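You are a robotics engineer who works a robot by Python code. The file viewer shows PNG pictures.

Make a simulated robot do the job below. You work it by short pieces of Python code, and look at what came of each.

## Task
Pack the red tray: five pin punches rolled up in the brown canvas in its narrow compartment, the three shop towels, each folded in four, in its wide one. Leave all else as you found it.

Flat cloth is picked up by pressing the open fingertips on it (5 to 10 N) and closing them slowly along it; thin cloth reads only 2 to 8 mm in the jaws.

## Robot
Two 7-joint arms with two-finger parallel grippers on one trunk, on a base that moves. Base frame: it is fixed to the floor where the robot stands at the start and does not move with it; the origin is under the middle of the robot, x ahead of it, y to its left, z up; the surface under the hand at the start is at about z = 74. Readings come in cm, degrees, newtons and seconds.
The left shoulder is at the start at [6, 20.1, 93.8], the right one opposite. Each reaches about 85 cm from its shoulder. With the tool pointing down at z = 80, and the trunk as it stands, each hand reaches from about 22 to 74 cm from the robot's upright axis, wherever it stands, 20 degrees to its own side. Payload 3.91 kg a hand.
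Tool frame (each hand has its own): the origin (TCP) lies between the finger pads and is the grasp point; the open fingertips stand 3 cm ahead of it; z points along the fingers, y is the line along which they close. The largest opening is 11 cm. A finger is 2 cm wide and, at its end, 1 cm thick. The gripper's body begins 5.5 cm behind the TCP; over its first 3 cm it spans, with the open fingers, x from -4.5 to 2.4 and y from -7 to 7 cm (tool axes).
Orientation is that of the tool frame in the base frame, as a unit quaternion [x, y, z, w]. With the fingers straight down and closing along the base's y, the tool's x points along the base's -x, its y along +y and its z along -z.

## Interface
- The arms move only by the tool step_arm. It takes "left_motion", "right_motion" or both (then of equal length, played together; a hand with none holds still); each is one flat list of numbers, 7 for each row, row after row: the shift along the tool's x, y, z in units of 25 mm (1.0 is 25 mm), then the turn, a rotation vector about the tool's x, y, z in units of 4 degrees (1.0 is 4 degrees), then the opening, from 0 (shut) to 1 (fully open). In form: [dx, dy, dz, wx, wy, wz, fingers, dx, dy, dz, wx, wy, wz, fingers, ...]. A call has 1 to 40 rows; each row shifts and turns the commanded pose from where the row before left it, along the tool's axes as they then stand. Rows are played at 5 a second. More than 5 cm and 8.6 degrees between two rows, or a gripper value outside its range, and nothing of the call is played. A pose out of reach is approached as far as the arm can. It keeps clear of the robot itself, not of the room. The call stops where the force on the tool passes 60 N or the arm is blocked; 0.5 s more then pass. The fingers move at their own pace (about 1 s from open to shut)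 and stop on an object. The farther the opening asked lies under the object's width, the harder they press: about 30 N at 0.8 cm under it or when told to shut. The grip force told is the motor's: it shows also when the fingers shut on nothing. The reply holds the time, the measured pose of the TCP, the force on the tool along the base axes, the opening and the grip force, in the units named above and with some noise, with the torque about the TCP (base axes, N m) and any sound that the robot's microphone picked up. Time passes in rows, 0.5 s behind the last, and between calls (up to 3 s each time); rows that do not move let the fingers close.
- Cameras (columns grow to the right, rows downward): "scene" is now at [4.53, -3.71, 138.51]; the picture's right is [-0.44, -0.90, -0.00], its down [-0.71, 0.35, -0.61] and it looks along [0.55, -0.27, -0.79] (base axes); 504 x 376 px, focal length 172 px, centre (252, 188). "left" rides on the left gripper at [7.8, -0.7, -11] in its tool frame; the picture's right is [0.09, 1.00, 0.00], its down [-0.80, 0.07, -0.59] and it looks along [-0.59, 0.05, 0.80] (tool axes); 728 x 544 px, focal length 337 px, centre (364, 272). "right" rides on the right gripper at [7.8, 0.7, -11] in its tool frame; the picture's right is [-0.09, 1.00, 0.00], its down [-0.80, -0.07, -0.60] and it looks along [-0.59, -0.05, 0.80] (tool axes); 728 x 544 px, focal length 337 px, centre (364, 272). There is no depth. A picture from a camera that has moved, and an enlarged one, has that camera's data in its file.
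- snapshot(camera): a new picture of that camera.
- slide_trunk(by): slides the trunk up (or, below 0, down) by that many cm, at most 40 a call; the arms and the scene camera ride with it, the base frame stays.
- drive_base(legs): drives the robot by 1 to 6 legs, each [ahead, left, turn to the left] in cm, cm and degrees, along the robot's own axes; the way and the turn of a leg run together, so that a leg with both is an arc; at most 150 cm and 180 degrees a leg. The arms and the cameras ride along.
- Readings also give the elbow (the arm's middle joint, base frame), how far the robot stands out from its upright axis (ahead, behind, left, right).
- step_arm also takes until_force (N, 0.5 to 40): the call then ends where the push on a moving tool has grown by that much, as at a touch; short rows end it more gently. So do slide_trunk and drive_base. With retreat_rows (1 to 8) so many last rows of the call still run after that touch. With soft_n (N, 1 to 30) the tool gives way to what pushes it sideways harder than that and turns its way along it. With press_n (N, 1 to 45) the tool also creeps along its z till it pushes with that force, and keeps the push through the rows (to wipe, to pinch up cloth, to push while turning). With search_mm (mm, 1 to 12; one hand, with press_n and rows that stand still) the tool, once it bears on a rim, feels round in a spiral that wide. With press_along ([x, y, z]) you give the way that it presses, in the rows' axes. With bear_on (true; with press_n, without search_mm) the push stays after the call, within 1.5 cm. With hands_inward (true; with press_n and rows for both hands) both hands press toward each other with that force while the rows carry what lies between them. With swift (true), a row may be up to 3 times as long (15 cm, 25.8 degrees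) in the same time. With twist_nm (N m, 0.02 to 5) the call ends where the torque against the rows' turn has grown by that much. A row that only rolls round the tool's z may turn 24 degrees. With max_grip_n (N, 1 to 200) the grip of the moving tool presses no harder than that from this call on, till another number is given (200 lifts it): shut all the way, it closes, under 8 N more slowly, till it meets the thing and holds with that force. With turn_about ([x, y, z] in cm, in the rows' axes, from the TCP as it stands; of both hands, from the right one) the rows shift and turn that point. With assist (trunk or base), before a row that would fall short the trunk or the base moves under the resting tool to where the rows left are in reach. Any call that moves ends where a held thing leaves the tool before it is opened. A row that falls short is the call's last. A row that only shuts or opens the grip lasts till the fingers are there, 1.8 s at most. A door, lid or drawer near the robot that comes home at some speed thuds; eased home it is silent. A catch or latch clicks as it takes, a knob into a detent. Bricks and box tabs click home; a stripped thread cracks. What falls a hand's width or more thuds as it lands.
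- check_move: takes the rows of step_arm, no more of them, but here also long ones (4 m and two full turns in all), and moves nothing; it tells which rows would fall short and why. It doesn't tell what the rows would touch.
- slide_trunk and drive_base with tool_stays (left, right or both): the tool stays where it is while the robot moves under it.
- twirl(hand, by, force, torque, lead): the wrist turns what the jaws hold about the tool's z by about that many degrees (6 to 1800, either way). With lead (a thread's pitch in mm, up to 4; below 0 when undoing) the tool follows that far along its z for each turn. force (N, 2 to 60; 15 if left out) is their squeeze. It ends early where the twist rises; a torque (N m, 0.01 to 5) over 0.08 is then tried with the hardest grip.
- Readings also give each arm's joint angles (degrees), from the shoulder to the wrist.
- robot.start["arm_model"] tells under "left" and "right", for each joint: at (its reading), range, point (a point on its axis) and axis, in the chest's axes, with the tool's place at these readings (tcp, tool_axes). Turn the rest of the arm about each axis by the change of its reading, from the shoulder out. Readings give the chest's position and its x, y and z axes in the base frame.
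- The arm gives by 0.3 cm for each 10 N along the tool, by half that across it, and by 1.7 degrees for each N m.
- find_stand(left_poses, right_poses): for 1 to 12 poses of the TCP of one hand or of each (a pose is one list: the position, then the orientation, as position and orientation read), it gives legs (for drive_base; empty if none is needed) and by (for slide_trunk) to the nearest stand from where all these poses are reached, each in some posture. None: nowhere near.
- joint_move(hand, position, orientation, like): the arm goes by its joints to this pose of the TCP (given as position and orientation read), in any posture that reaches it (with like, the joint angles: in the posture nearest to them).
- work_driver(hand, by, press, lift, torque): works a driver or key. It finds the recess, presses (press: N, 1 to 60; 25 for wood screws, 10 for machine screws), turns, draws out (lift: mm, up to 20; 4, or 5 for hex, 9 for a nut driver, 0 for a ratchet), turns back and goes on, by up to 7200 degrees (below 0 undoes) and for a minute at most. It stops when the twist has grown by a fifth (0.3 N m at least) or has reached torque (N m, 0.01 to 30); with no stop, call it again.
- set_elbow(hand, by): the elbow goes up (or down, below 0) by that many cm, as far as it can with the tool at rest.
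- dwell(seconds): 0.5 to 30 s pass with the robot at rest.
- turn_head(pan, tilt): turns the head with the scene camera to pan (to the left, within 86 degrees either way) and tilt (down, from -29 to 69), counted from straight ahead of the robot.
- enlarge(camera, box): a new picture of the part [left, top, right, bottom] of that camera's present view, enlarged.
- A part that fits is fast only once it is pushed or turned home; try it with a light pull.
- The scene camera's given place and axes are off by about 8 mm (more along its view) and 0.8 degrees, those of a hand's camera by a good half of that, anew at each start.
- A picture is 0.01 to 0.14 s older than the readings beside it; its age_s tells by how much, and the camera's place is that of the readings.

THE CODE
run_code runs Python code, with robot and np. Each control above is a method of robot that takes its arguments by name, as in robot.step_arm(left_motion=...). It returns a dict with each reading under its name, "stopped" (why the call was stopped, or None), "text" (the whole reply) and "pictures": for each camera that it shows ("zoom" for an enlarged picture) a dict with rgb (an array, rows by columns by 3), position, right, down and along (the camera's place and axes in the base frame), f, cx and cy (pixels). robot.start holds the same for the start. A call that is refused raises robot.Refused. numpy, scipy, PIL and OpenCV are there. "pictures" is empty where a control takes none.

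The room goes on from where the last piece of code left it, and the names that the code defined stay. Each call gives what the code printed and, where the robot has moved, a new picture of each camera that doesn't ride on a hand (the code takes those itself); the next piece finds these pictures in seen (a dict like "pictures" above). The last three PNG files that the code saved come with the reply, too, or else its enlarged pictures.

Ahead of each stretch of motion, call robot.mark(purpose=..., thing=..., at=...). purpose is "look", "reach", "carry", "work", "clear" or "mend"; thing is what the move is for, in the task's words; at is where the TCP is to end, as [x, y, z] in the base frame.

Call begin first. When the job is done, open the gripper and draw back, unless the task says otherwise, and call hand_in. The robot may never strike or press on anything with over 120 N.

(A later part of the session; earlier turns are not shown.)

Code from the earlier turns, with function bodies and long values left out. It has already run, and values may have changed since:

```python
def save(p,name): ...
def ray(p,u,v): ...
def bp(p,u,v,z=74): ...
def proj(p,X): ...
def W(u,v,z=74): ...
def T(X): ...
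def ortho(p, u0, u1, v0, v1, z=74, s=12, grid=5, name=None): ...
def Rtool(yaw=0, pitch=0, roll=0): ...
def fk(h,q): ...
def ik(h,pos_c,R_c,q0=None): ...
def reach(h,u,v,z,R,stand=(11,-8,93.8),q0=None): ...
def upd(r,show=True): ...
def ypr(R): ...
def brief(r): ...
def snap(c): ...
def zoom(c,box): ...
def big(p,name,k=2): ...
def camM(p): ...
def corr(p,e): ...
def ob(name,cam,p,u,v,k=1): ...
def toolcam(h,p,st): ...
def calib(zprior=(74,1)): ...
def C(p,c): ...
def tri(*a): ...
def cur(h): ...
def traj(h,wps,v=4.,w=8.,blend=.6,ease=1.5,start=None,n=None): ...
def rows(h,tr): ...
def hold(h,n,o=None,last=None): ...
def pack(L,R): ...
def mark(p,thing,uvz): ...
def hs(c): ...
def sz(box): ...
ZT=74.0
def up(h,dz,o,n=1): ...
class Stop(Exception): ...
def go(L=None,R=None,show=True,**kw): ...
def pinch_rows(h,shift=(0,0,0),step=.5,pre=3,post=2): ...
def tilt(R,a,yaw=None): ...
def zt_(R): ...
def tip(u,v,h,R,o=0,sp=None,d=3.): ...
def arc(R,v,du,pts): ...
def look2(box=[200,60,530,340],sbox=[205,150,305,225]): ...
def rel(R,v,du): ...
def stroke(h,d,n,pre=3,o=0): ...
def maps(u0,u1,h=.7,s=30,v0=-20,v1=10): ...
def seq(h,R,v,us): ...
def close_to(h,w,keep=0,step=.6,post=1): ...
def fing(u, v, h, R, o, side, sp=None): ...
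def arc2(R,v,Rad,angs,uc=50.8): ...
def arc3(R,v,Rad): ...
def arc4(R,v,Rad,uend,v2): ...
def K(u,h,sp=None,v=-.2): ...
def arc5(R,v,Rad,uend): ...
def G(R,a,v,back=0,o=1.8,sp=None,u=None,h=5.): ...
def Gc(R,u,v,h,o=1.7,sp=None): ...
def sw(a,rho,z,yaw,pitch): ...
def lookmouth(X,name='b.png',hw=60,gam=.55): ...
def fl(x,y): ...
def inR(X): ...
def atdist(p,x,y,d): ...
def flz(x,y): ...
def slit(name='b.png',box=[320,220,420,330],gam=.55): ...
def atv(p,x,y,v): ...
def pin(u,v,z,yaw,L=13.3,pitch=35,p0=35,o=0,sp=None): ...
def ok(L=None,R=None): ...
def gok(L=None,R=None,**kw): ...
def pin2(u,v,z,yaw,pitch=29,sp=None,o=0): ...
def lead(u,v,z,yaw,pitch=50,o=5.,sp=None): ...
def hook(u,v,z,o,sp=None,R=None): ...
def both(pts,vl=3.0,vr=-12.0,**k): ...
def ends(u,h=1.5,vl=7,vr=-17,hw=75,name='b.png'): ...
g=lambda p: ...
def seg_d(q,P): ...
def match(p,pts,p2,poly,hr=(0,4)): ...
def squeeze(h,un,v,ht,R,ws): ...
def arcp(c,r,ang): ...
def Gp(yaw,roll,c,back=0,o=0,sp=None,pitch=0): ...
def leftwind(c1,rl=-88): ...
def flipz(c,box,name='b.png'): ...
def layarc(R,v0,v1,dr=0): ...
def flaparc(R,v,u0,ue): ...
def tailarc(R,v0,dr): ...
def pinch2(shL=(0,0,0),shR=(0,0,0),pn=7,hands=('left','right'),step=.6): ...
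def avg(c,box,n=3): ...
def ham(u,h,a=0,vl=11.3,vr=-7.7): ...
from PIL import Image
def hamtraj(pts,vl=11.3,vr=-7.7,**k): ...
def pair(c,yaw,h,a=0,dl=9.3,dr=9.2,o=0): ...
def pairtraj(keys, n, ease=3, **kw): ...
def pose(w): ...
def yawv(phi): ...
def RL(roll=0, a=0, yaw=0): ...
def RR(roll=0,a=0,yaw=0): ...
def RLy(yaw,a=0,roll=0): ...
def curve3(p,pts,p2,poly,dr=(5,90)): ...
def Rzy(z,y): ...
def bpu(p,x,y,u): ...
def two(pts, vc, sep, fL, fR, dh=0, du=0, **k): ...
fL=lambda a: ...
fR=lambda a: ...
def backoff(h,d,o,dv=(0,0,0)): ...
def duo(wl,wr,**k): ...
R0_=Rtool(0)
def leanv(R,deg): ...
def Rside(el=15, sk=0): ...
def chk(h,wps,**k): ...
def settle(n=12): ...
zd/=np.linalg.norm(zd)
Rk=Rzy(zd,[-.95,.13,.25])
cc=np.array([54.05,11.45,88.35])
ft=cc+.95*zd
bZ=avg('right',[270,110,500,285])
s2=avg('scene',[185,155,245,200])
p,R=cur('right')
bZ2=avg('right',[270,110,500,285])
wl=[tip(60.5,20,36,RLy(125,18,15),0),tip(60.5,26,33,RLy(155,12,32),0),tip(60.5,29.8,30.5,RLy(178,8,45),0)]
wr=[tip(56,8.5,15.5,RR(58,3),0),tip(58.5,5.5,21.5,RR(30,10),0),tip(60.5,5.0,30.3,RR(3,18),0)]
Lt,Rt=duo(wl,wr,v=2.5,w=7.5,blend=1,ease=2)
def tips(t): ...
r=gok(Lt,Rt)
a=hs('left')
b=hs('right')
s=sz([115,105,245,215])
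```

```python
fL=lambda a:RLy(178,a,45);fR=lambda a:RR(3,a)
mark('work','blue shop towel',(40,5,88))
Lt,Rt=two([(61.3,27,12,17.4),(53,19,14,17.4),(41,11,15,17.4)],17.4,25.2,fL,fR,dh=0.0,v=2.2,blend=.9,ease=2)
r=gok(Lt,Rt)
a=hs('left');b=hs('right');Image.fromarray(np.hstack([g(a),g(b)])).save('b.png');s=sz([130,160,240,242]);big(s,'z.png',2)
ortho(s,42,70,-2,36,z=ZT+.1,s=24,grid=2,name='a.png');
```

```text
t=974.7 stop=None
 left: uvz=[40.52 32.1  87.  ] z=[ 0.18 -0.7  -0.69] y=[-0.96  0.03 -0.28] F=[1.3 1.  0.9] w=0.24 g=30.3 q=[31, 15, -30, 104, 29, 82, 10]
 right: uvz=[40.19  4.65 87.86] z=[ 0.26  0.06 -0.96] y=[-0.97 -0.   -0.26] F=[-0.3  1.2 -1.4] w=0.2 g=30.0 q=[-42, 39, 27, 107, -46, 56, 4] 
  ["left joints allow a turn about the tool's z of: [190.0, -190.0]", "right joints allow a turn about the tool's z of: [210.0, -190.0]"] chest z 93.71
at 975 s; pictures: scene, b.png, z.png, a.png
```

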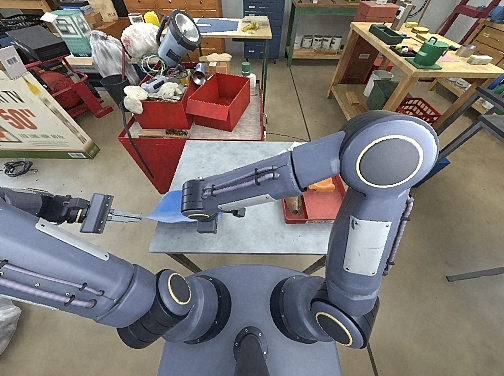

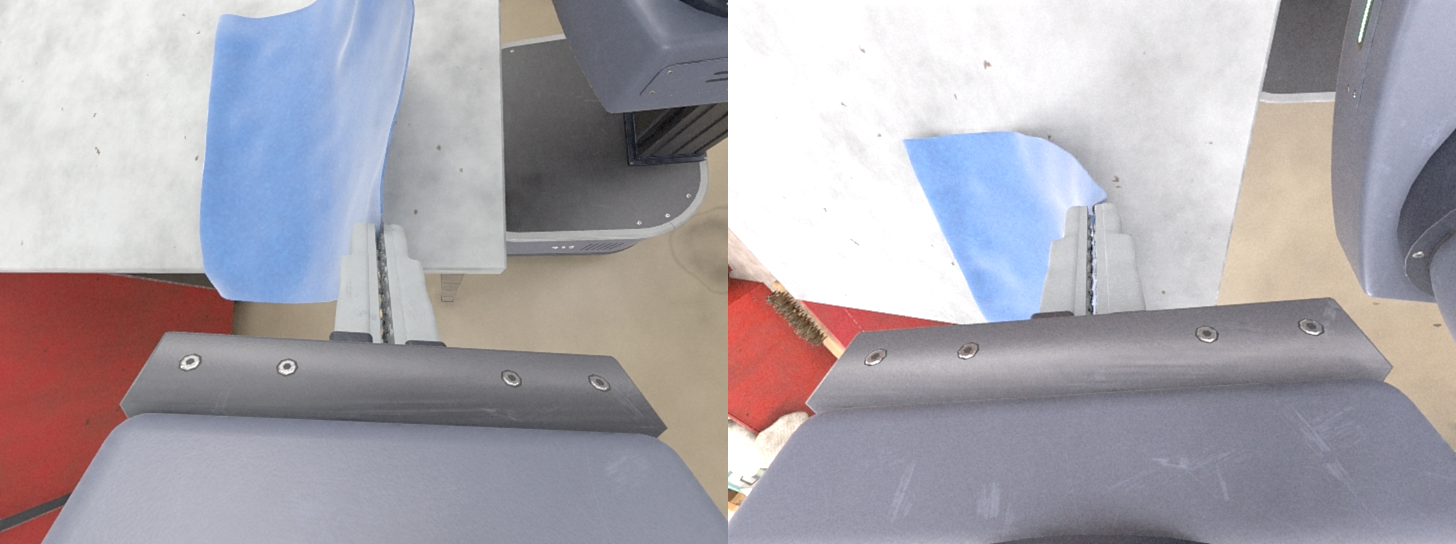

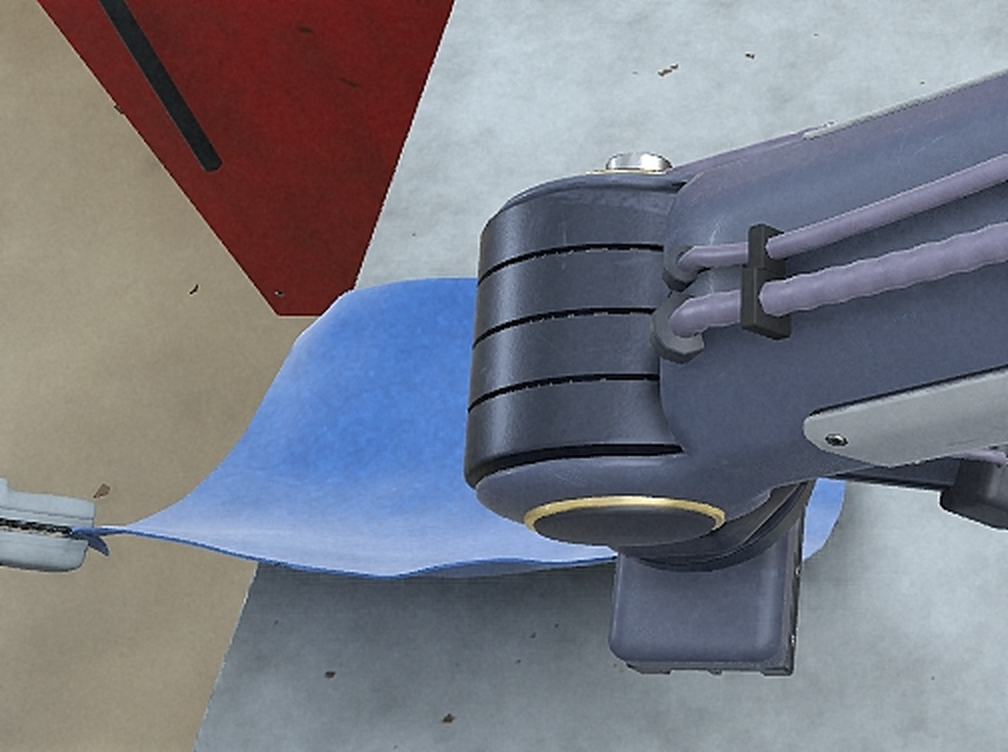

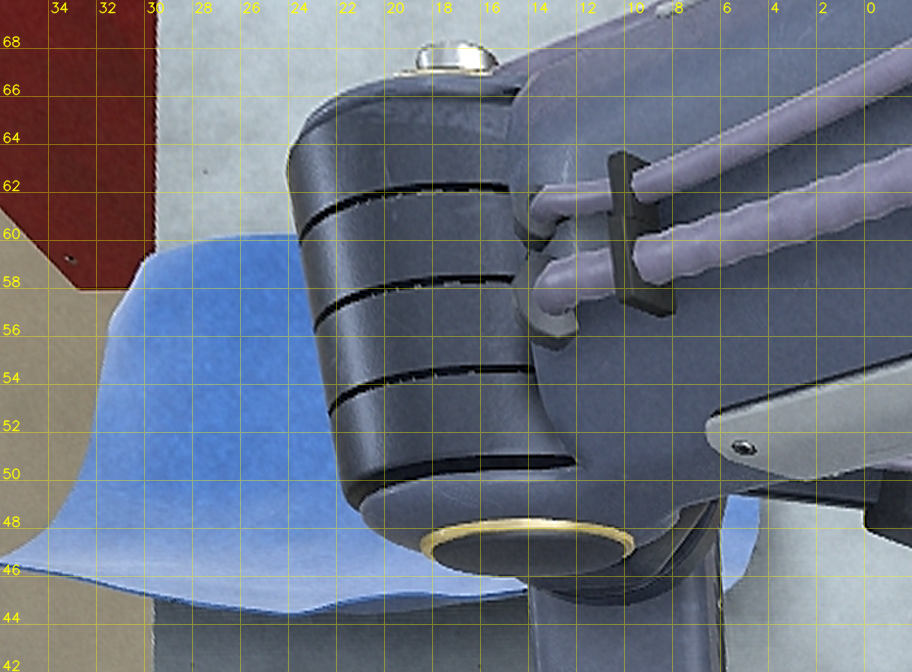

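```python
A_=ortho(a,42,66,0,36,z=ZT+.15,s=24,grid=2);B_=ortho(b,42,66,0,22,z=ZT+.15,s=24,grid=2);Image.fromarray(np.hstack([A_,B_])).save('a.png')
print(tri((a,219,14),(b,903-728,140)))
aZ=avg('left',[170,220,330,340]);Image.fromarray(g(aZ)).save('b.png')
```

```text
(array([59.19,  4.33, 75.29]), np.float64(0.04))
at 975 s; pictures: a.png, b.png
```

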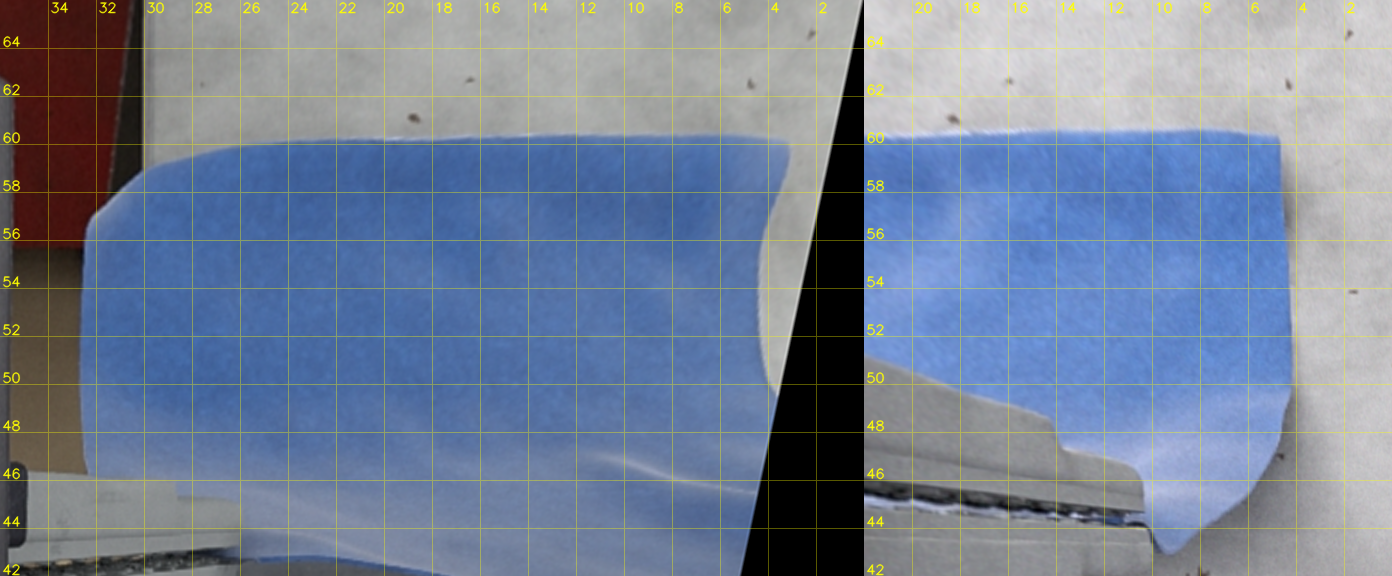

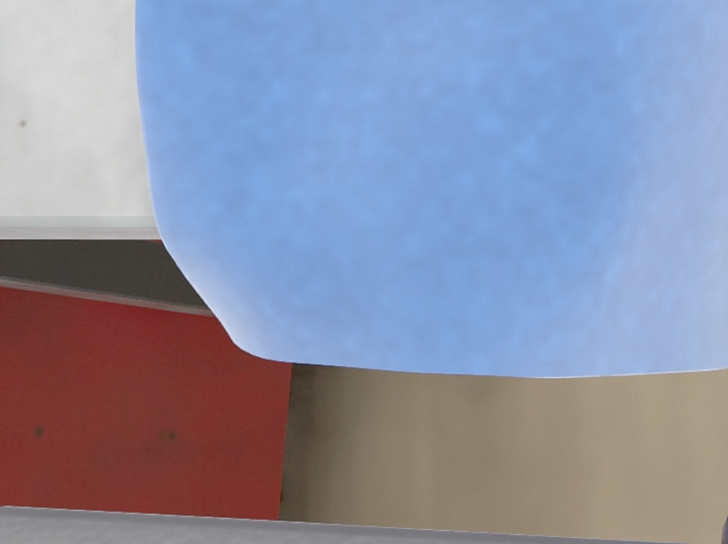

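```python
bZ=avg('right',[150,110,330,245]);aZ=avg('left',[170,0,330,120]);Image.fromarray(np.hstack([g(aZ),g(bZ)])).save('b.png')
```

```text
at 975 s; pictures: b.png
```

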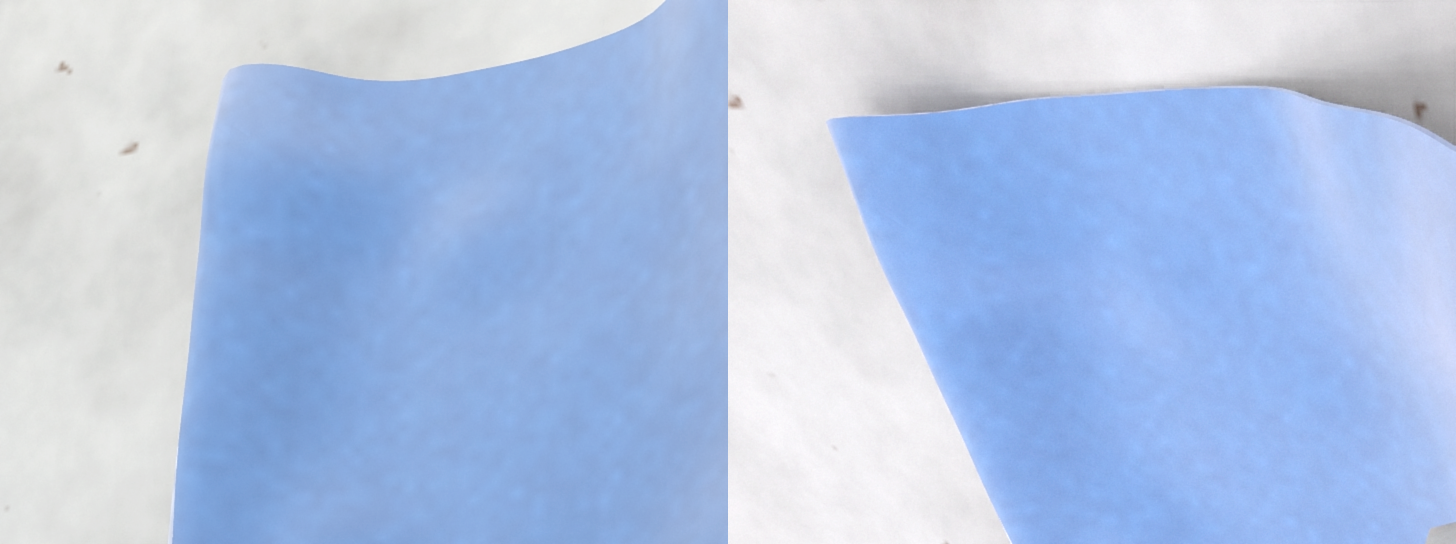

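```python
mark('mend','blue shop towel',(66,5,107))
for uu,aa in [(68,32),(66,30),(65,26),(64,24)]:
    Lt,Rt=two([(48,20,16,17.4),(uu,30.5,aa,17.4)],17.4,25.3,fL,fR,v=3,blend=1,ease=2)
    if ok(Lt,Rt): break
print(uu,aa)
r=gok(Lt,Rt)
settle(4)
a=hs('left');b=hs('right');Image.fromarray(np.hstack([g(a),g(b)])).save('b.png');s=sz([125,105,245,205]);big(s,'z.png',2)
```

```text
68 32
t=978.1 stop=None
 left: uvz=[ 66.88  32.2  106.33] z=[ 0.38 -0.71 -0.59] y=[-0.83  0.02 -0.55] F=[1.1 0.7 0.5] w=0.24 g=29.8 q=[20, 33, -20, 46, 48, 98, 42]
 right: uvz=[ 66.41   4.57 107.15] z=[ 0.53  0.05 -0.85] y=[-0.85  0.   -0.53] F=[-0.2  1.  -1.5] w=0.2 g=30.6 q=[-36, 48, 24, 52, -54, 78, -35] 
  ["left joints allow a turn about the tool's z of: [220.0, -130.0]", "right joints allow a turn about the tool's z of: [220.0, -140.0]"] chest z 93.68
at 980 s; pictures: scene, b.png, z.png
```

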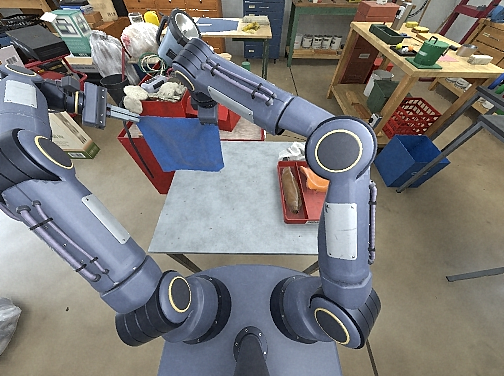

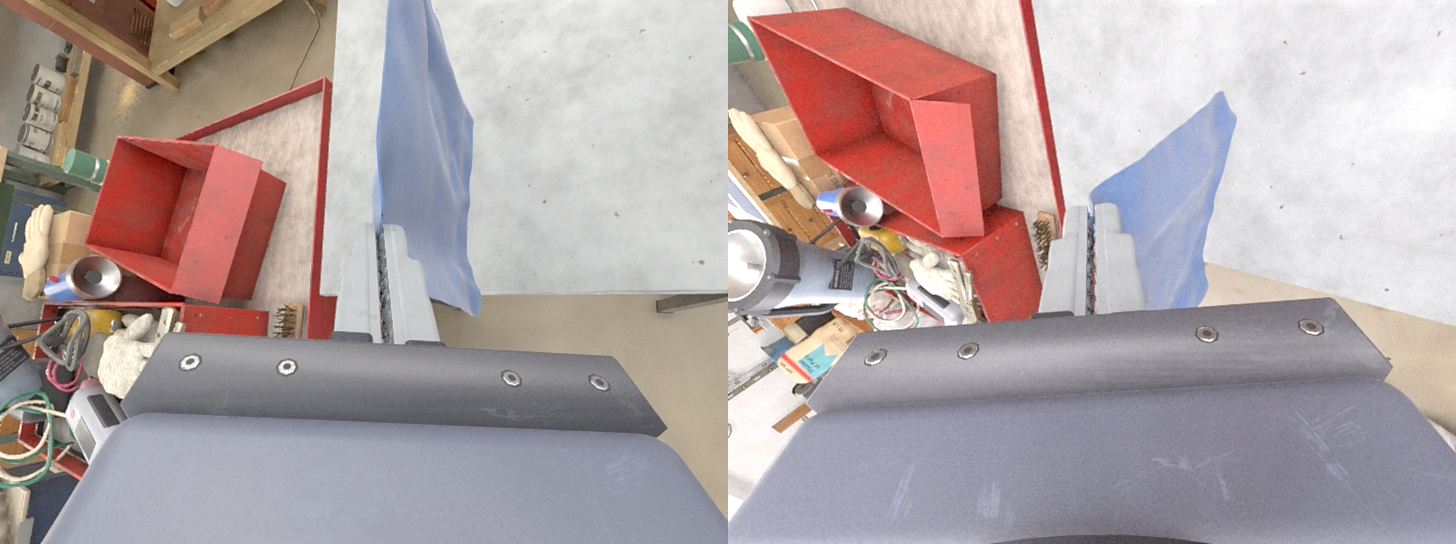

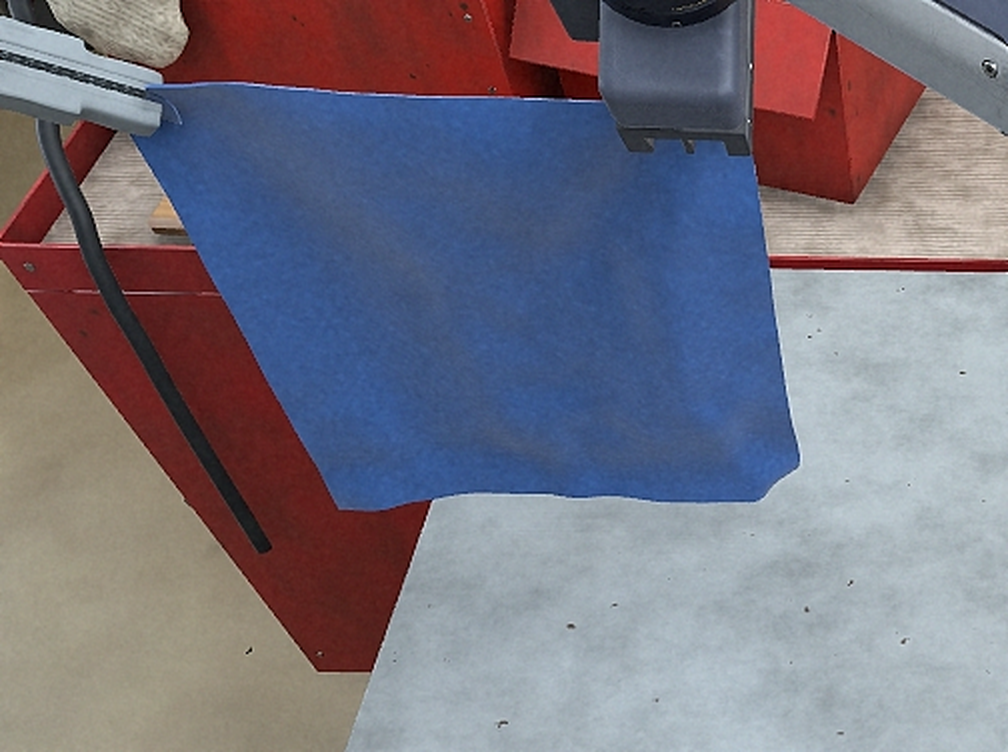

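```python
print(tri((s,340/2,507/2),(a,476,315)),tri((s,800/2,465/2),(b,494,91)),tri((s,760/2,500/2),(b,508,118)))
e=curve3(s,np.array([(380,510),(430,499),(500,493),(600,496),(700,502)])/2,a,[(476,315),(481,300),(472,270),(466,250),(467,215),(470,185),(473,150),(473,120),(462,100),(450,60),(435,20)],dr=(40,100))
```

```text
(array([68.57, 32.89, 77.18]), np.float64(0.56)) (array([68.44,  4.44, 81.02]), np.float64(0.03)) (array([67.17,  7.04, 79.33]), np.float64(0.09))
(np.float64(190.0), np.float64(255.0)) [68.92 31.46 75.92] 0.0
(np.float64(215.0), np.float64(249.5)) [69.2  28.13 76.71] 0.1
(np.float64(250.0), np.float64(246.5)) [70.35 24.25 76.01] 0.1
(np.float64(300.0), np.float64(248.0)) [69.84 17.73 76.41] 0.0
(np.float64(350.0), np.float64(251.0)) [69.11 11.28 76.79] 0.0
at 980 s; pictures: none, as the robot has not moved
```

```python
bZ=avg('right',[420,70,540,180]);s3=avg('scene',[203,155,233,178]);Image.fromarray(np.hstack([g(bZ),np.clip(np.array(Image.fromarray(s3['rgb']).resize((728,544),Image.LANCZOS)).astype(float)*1.5,0,255).astype(np.uint8)])).save('b.png')
```

```text
at 981 s; pictures: b.png
```

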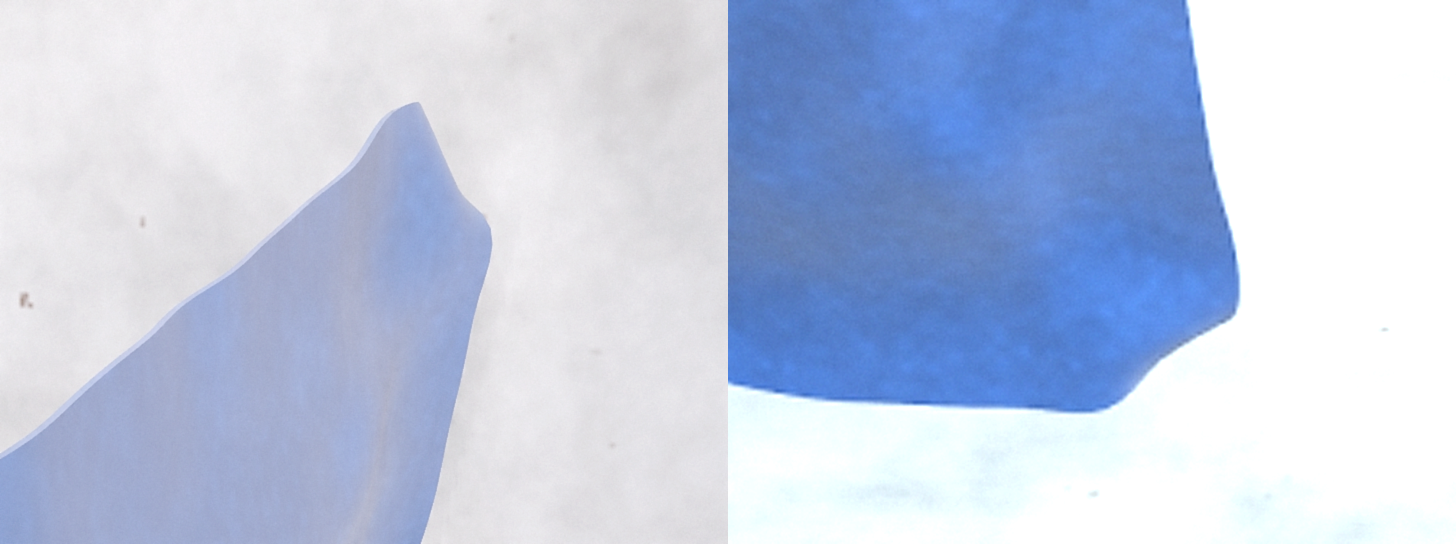

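```python
mark('work','blue shop towel',(40,5,88))
Lt,Rt=two([(65.6,28.6,30,17.4),(60.5,25.5,26,17.4),(52.5,19,20,17.4),(41,10.8,15,17.4)],17.4,25.3,fL,fR,v=2.4,blend=.8,ease=1.5)
r=gok(Lt,Rt)
a=hs('left');b=hs('right');Image.fromarray(np.hstack([g(a),g(b)])).save('b.png')
A_=ortho(a,42,68,0,36,z=ZT+.15,s=24,grid=2);B_=ortho(b,42,68,0,22,z=ZT+.15,s=24,grid=2);Image.fromarray(np.hstack([A_,B_])).save('a.png')
```

```text
t=984.5 stop=None
 left: uvz=[40.34 32.17 86.93] z=[ 0.18 -0.71 -0.69] y=[-0.96  0.03 -0.28] F=[1.2 0.8 0.9] w=0.24 g=30.4 q=[30, 15, -31, 104, 29, 83, 9]
 right: uvz=[40.16  4.67 87.64] z=[ 0.26  0.05 -0.96] y=[-0.97 -0.   -0.26] F=[-0.2  1.  -1.3] w=0.2 g=30.4 q=[-42, 40, 27, 107, -47, 57, 5] 
  ["left joints allow a turn about the tool's z of: [190.0, -190.0]", "right joints allow a turn about the tool's z of: [210.0, -190.0]"] chest z 93.73
at 985 s; pictures: scene, b.png, a.png
```

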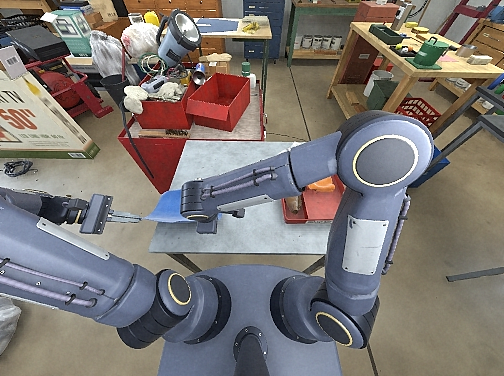

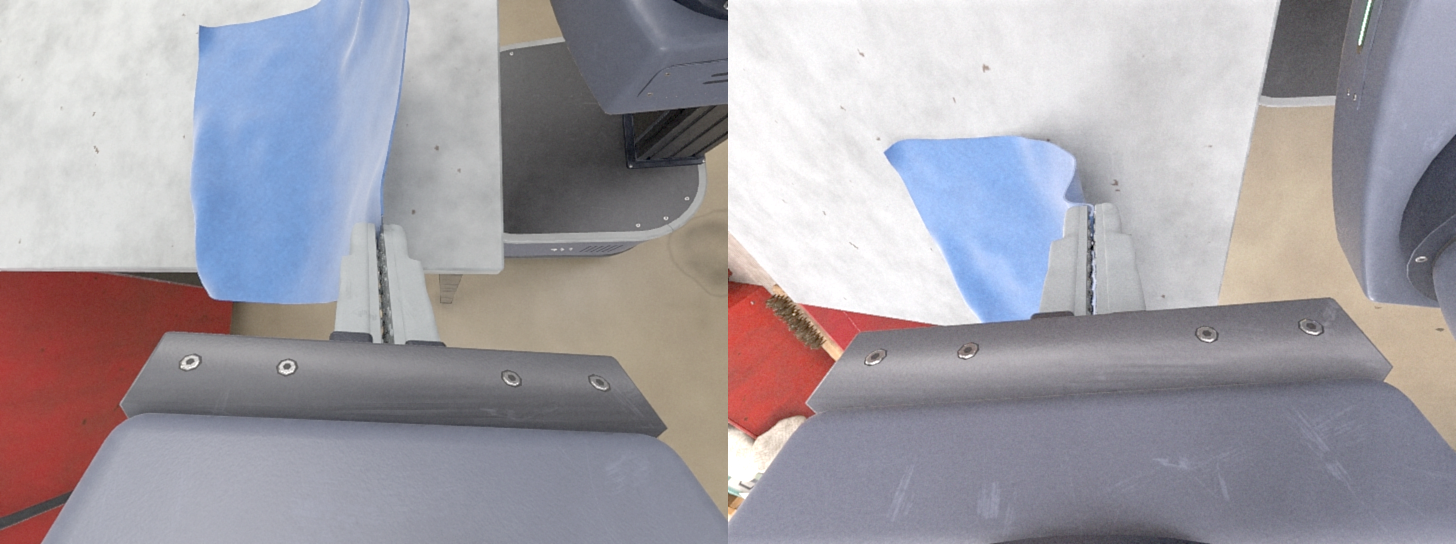

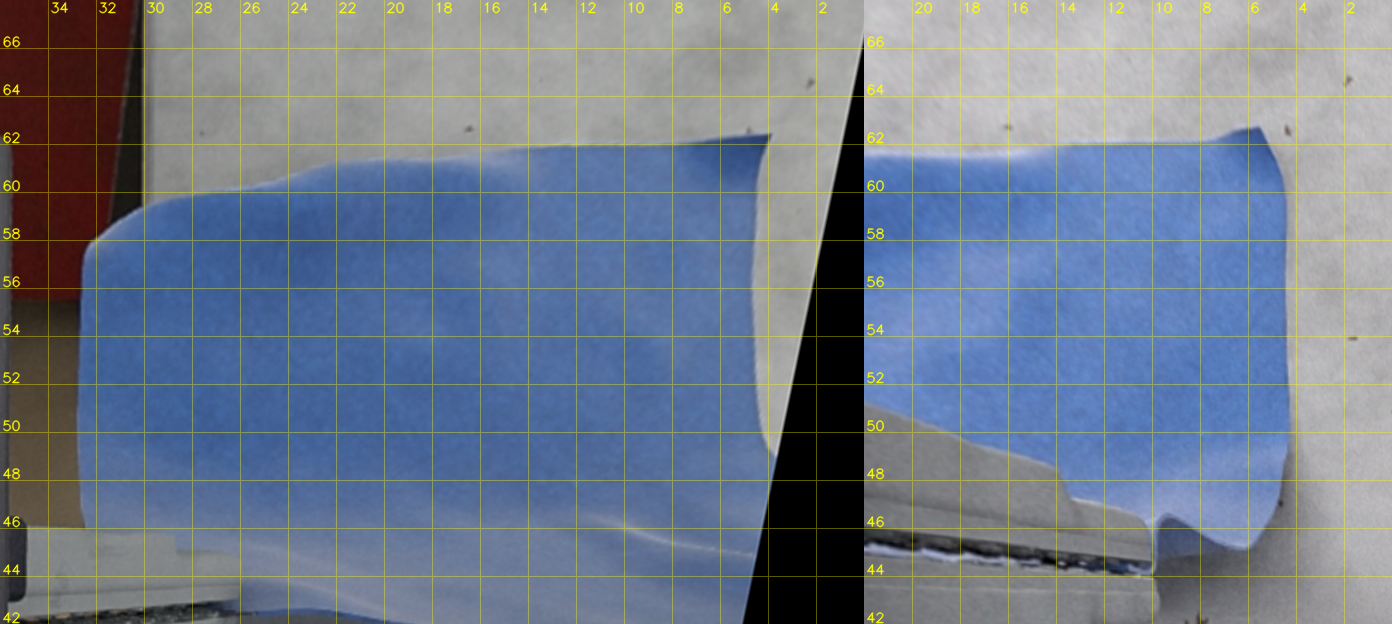

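```python
mark('work','blue shop towel',(61,5.4,78.5))
for aa in (-36,-30,-24,-18):
    Lt,Rt=two([(48.5,11.4,-4,17.8),(54.7,6.1,aa*.75,18),(58.6,2.4,aa,18)],18,25.2,fL,fR,v=1.8,blend=.8,ease=2)
    if ok(Lt,Rt): break
print(aa)
r=gok(Lt,Rt)
a=hs('left');b=hs('right');Image.fromarray(np.hstack([g(a),g(b)])).save('b.png');s=sz([140,165,240,240]);big(s,'z.png',2)
ortho(s,44,68,0,36,z=ZT+.3,s=24,grid=2,name='a.png');
```

```text
15 left hand would fall short: row 14 (row 14: joint 6 at its end (1 is at the shoulder); short by 0.4 cm and 1.0 degrees; the last pose is in reach with the trunk moved by 5.0 cm; with assist the robot looks for a place from which the rows are in reach)
-30
t=988.0 stop=None
 left: uvz=[59.69 32.75 78.19] z=[-0.35 -0.71 -0.61] y=[-0.88  0.02  0.48] F=[1.4 0.5 1.1] w=0.24 g=29.9 q=[25, 64, -27, 41, 30, 114, 63]
 right: uvz=[60.14  5.27 79.07] z=[-0.5   0.05 -0.87] y=[-0.87 -0.    0.5 ] F=[ 0.2  0.8 -0.7] w=0.16 g=30.0 q=[-22, 83, 30, 34, -25, 100, -45] 
  ["left joints allow a turn about the tool's z of: [250.0, -110.0]", "right joints allow a turn about the tool's z of: [230.0, -130.0]"] chest z 93.73
at 988 s; pictures: scene, b.png, z.png, a.png
```

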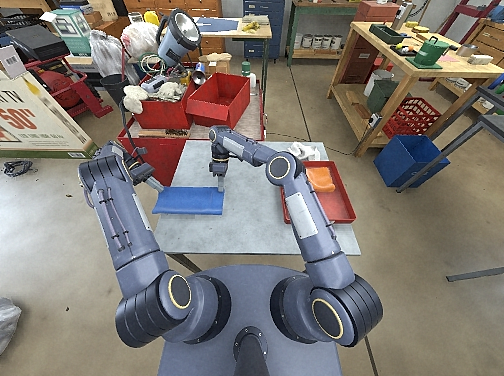

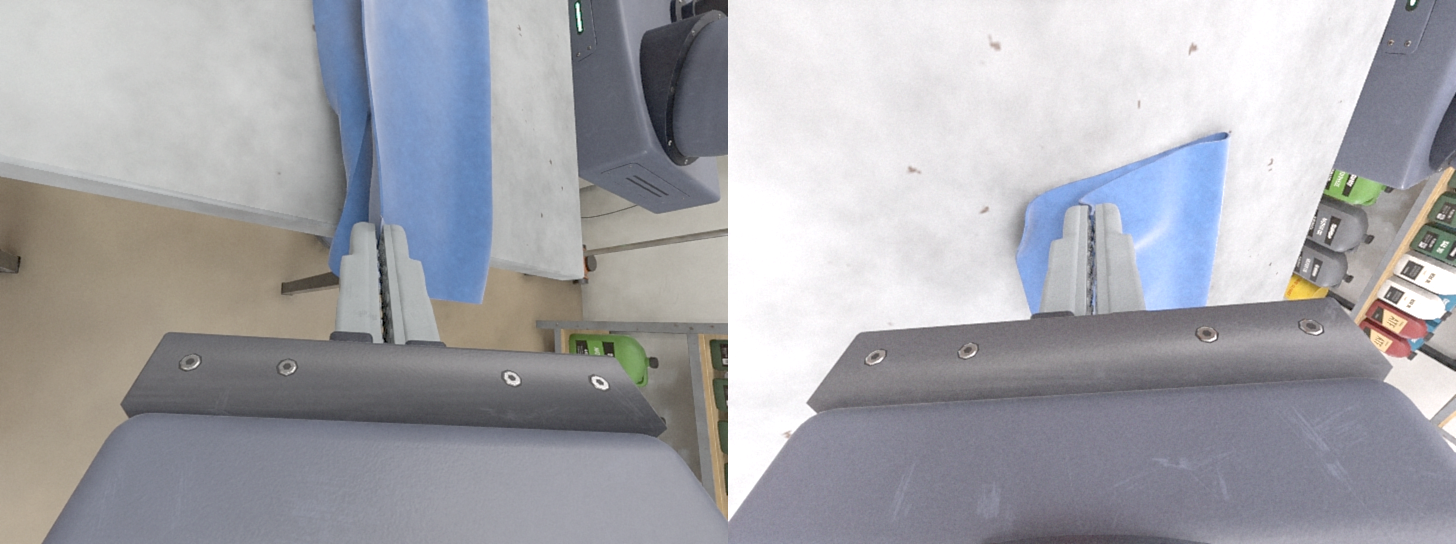

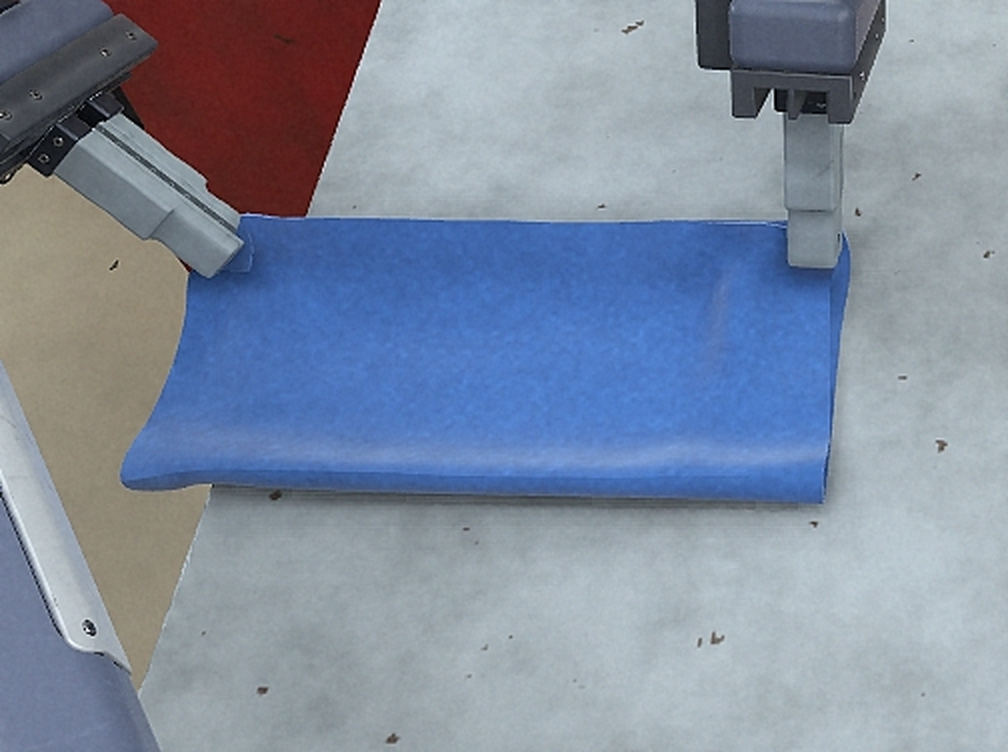

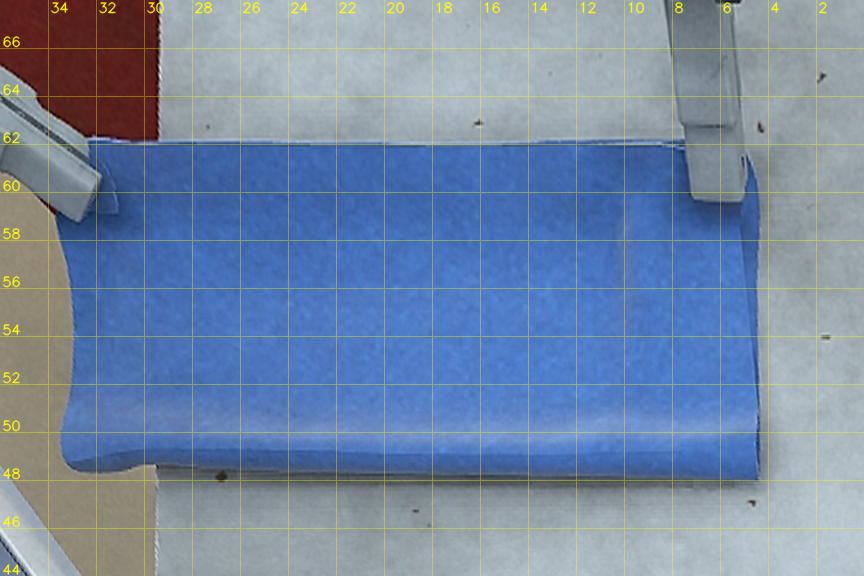

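```python
Lt,Rt=two([(59.8,1.45,-27,17.7)],17.7,25.2,fL,fR,v=.7)
r=gok(Lt,Rt,show=False)
mark('clear','blue shop towel',(60,0,88))
r=go([backoff('left',0,1.8)],[backoff('right',0,1.6)],show=False)
Lt,Rt=duo([tip(60.8,32.3,3.8,fL(-16),2.2),tip(58,36,4.5,Rside(48),4)],[tip(61.6,5.1,3.4,fR(-15),1.8),tip(61,2,8,RR(8,0),3)],v=2,w=7.8)
r=gok(Lt,Rt)
a=hs('left');b=hs('right');Image.fromarray(np.hstack([g(a),g(b)])).save('b.png');s=sz([140,165,240,240]);big(s,'z.png',2)
ortho(s,44,68,0,36,z=ZT+.3,s=24,grid=2,name='a.png');
```

```text
t=998.2 stop=None
 left: uvz=[58.07 37.99 80.8 ] z=[-0.   -0.66 -0.75] y=[-0.    0.75 -0.66] F=[ 1.2  0.6 -0.1] w=3.92 g=0.0 q=[37, 46, -8, 58, 21, 92, -46]
 right: uvz=[61.01  1.54 85.  ] z=[ 0.    0.14 -0.99] y=[-1.    0.01 -0.  ] F=[ 0.   1.2 -1.5] w=2.96 g=0.0 q=[-18, 57, 28, 72, -37, 67, -36] 
  ["left joints allow a turn about the tool's z of: [140.0, -230.0]", "right joints allow a turn about the tool's z of: [260.0, -150.0]"] chest z 93.73
at 998 s; pictures: scene, b.png, z.png, a.png
```

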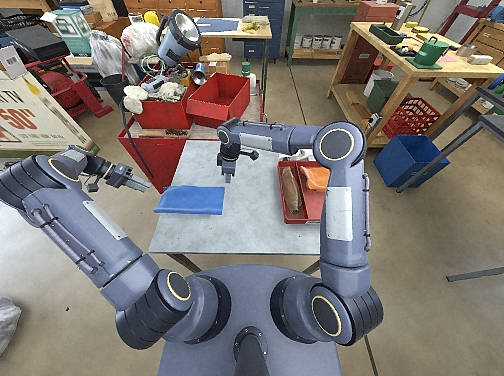

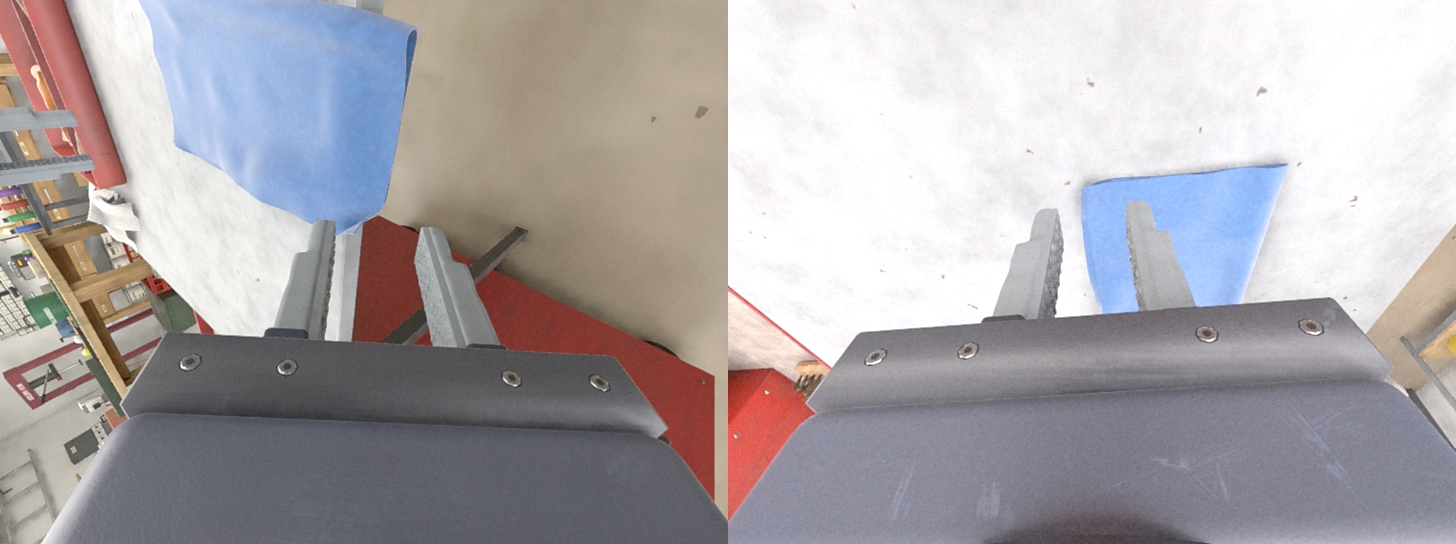

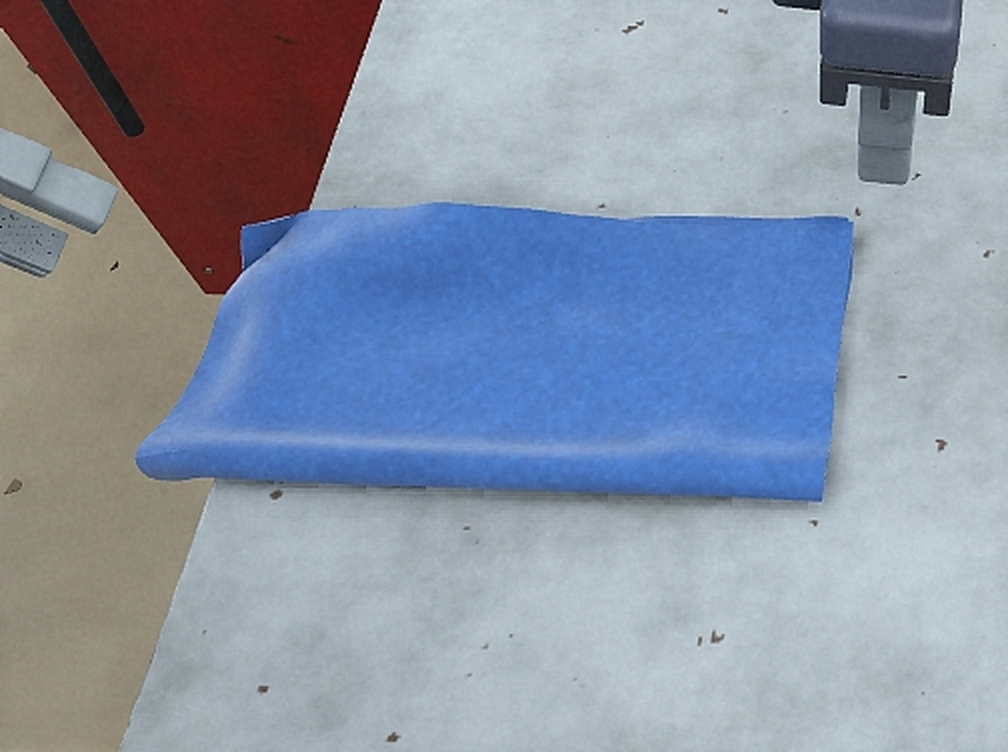

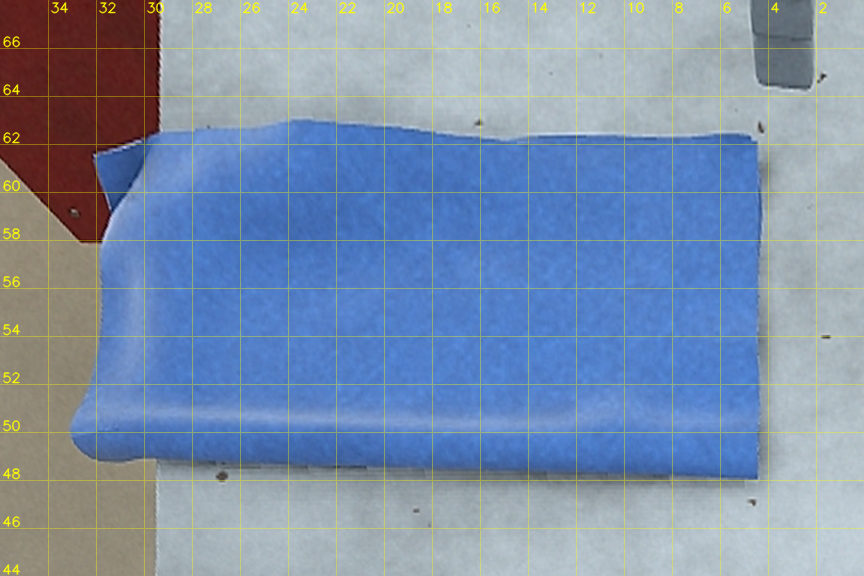

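```python
mark('reach','blue shop towel',(55.7,33,74))
Rs=Rside(8)
Lt,Rt=duo([tip(55.8,34.2,-.7,Rs,4.6)],[tip(60,-12,14,RR(5,0),3),tip(57,-66,17,RR(0,10,-10),3)],v=4.6,w=7.5)
Lt=traj('left',[tip(55.8,34.2,-.7,Rs,4.6)],v=2,w=6)
r=gok(Lt,Rt)
a=hs('left');aZ=avg('left',[230,60,530,400]);Image.fromarray(np.hstack([g(a),g(aZ)])).save('b.png');s=sz([135,170,205,222]);big(s,'z.png',2)
```

```text
t=1002.2 stop=None
 left: uvz=[55.74 37.11 73.75] z=[-0.   -0.99 -0.14] y=[ 0.    0.14 -0.99] F=[1.6 0.8 0.9] w=4.52 g=0.1 q=[60, 76, 32, 36, 14, 115, -37]
 right: uvz=[ 56.67 -66.02  93.97] z=[ 0.17 -0.03 -0.99] y=[-0.97  0.17 -0.17] F=[-0.1  1.  -1.6] w=2.96 g=0.1 q=[49, 27, 19, 61, -22, 74, -113] 
  ["left joints allow a turn about the tool's z of: [150.0, -210.0]", "right joints allow a turn about the tool's z of: [300.0, -60.0]"] chest z 93.68
at 1002 s; pictures: scene, b.png, z.png
```

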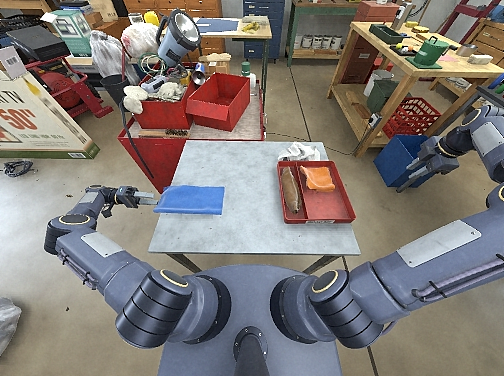

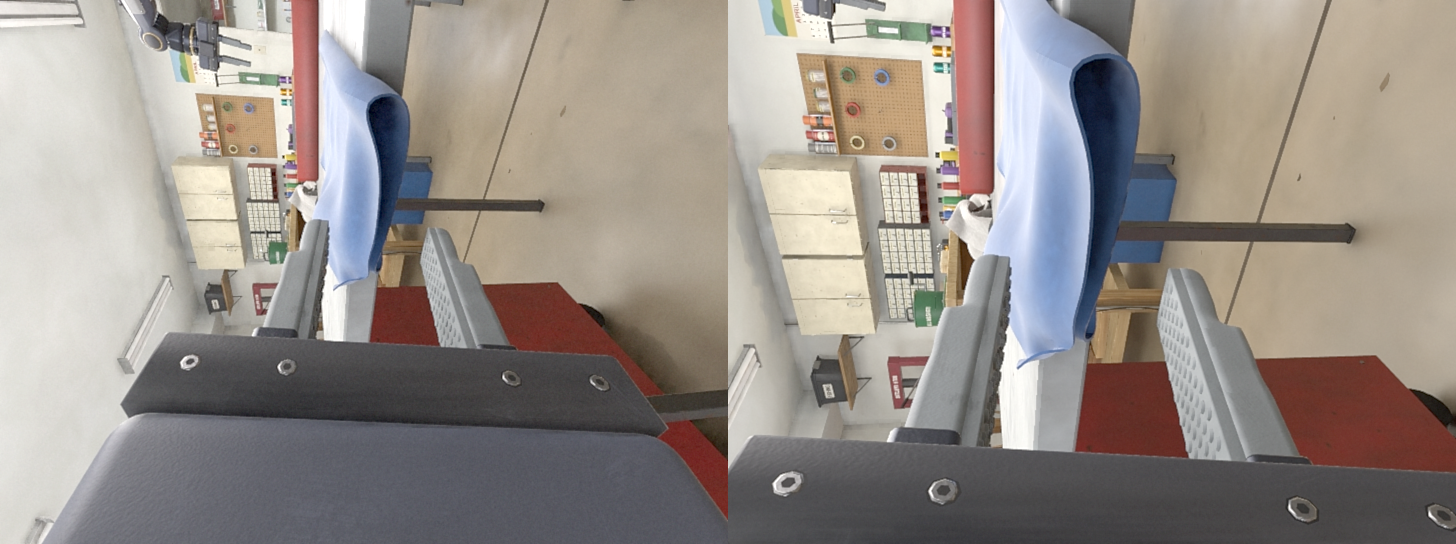

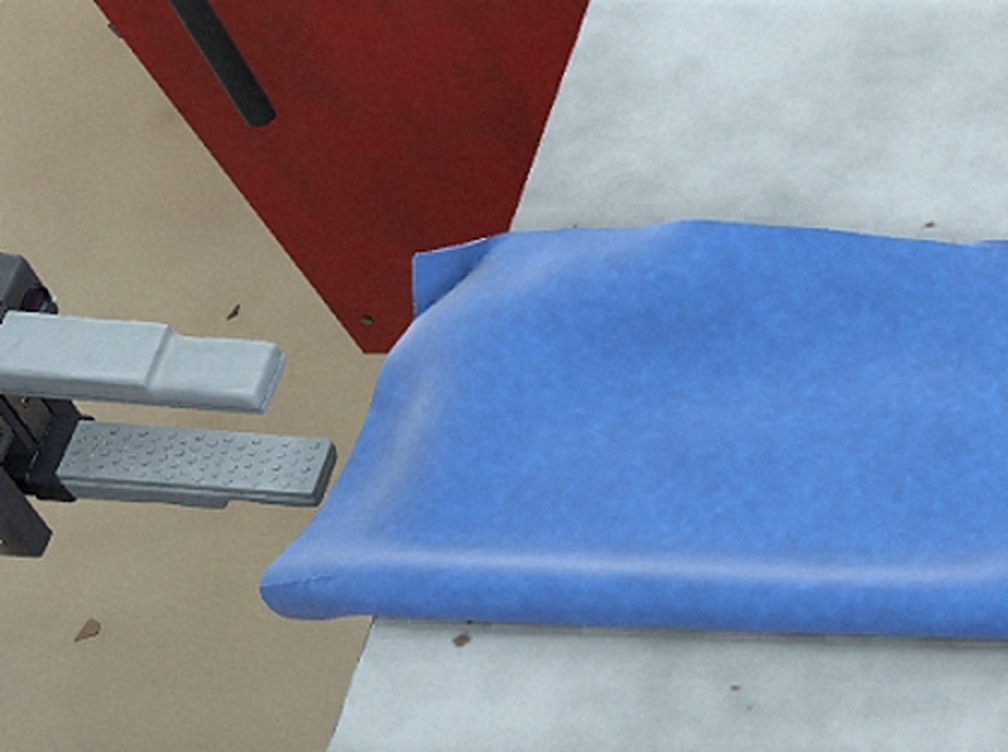

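```python
def bpv(p,x,y,v):
    d=T(ray(p,x,y));o=T(np.array(p['position']));return o+d*(v-o[1])/d[1]
for x,y in [(408,150),(392,205),(380,250),(362,300),(363,200),(358,260)]:
    print((x,y),[bpv(aZ,x,y,v_).round(1) for v_ in (31,31.8)])
for u_ in (52.3,56):
    print(u_,chk('left',[tip(55.7,27,8,leanv(R0_,-60),0),tip(54,10,28,leanv(R0_,-35),0),tip(u_,-29,33,leanv(R0_,-25),0),tip(u_,-33,27,leanv(R0_,-20),0),tip(u_,-47,12,leanv(R0_,-25),0),tip(u_,-33,2,leanv(R0_,-35),0)],v=5))
```

```text
(408, 150) [array([52.6, 31. , 71.4]), array([52.4, 31.8, 71.6])]
(392, 205) [array([54.5, 31. , 71.6]), array([54.1, 31.8, 71.9])]
(380, 250) [array([56.2, 31. , 71.8]), array([55.8, 31.8, 72. ])]
(362, 300) [array([58.3, 31. , 72.2]), array([57.8, 31.8, 72.4])]
(363, 200) [array([54.3, 31. , 72.6]), array([54. , 31.8, 72.8])]
(358, 260) [array([56.6, 31. , 72.6]), array([56.2, 31.8, 72.8])]
52.3 ok
56 ok
at 1002 s; pictures: scene
```

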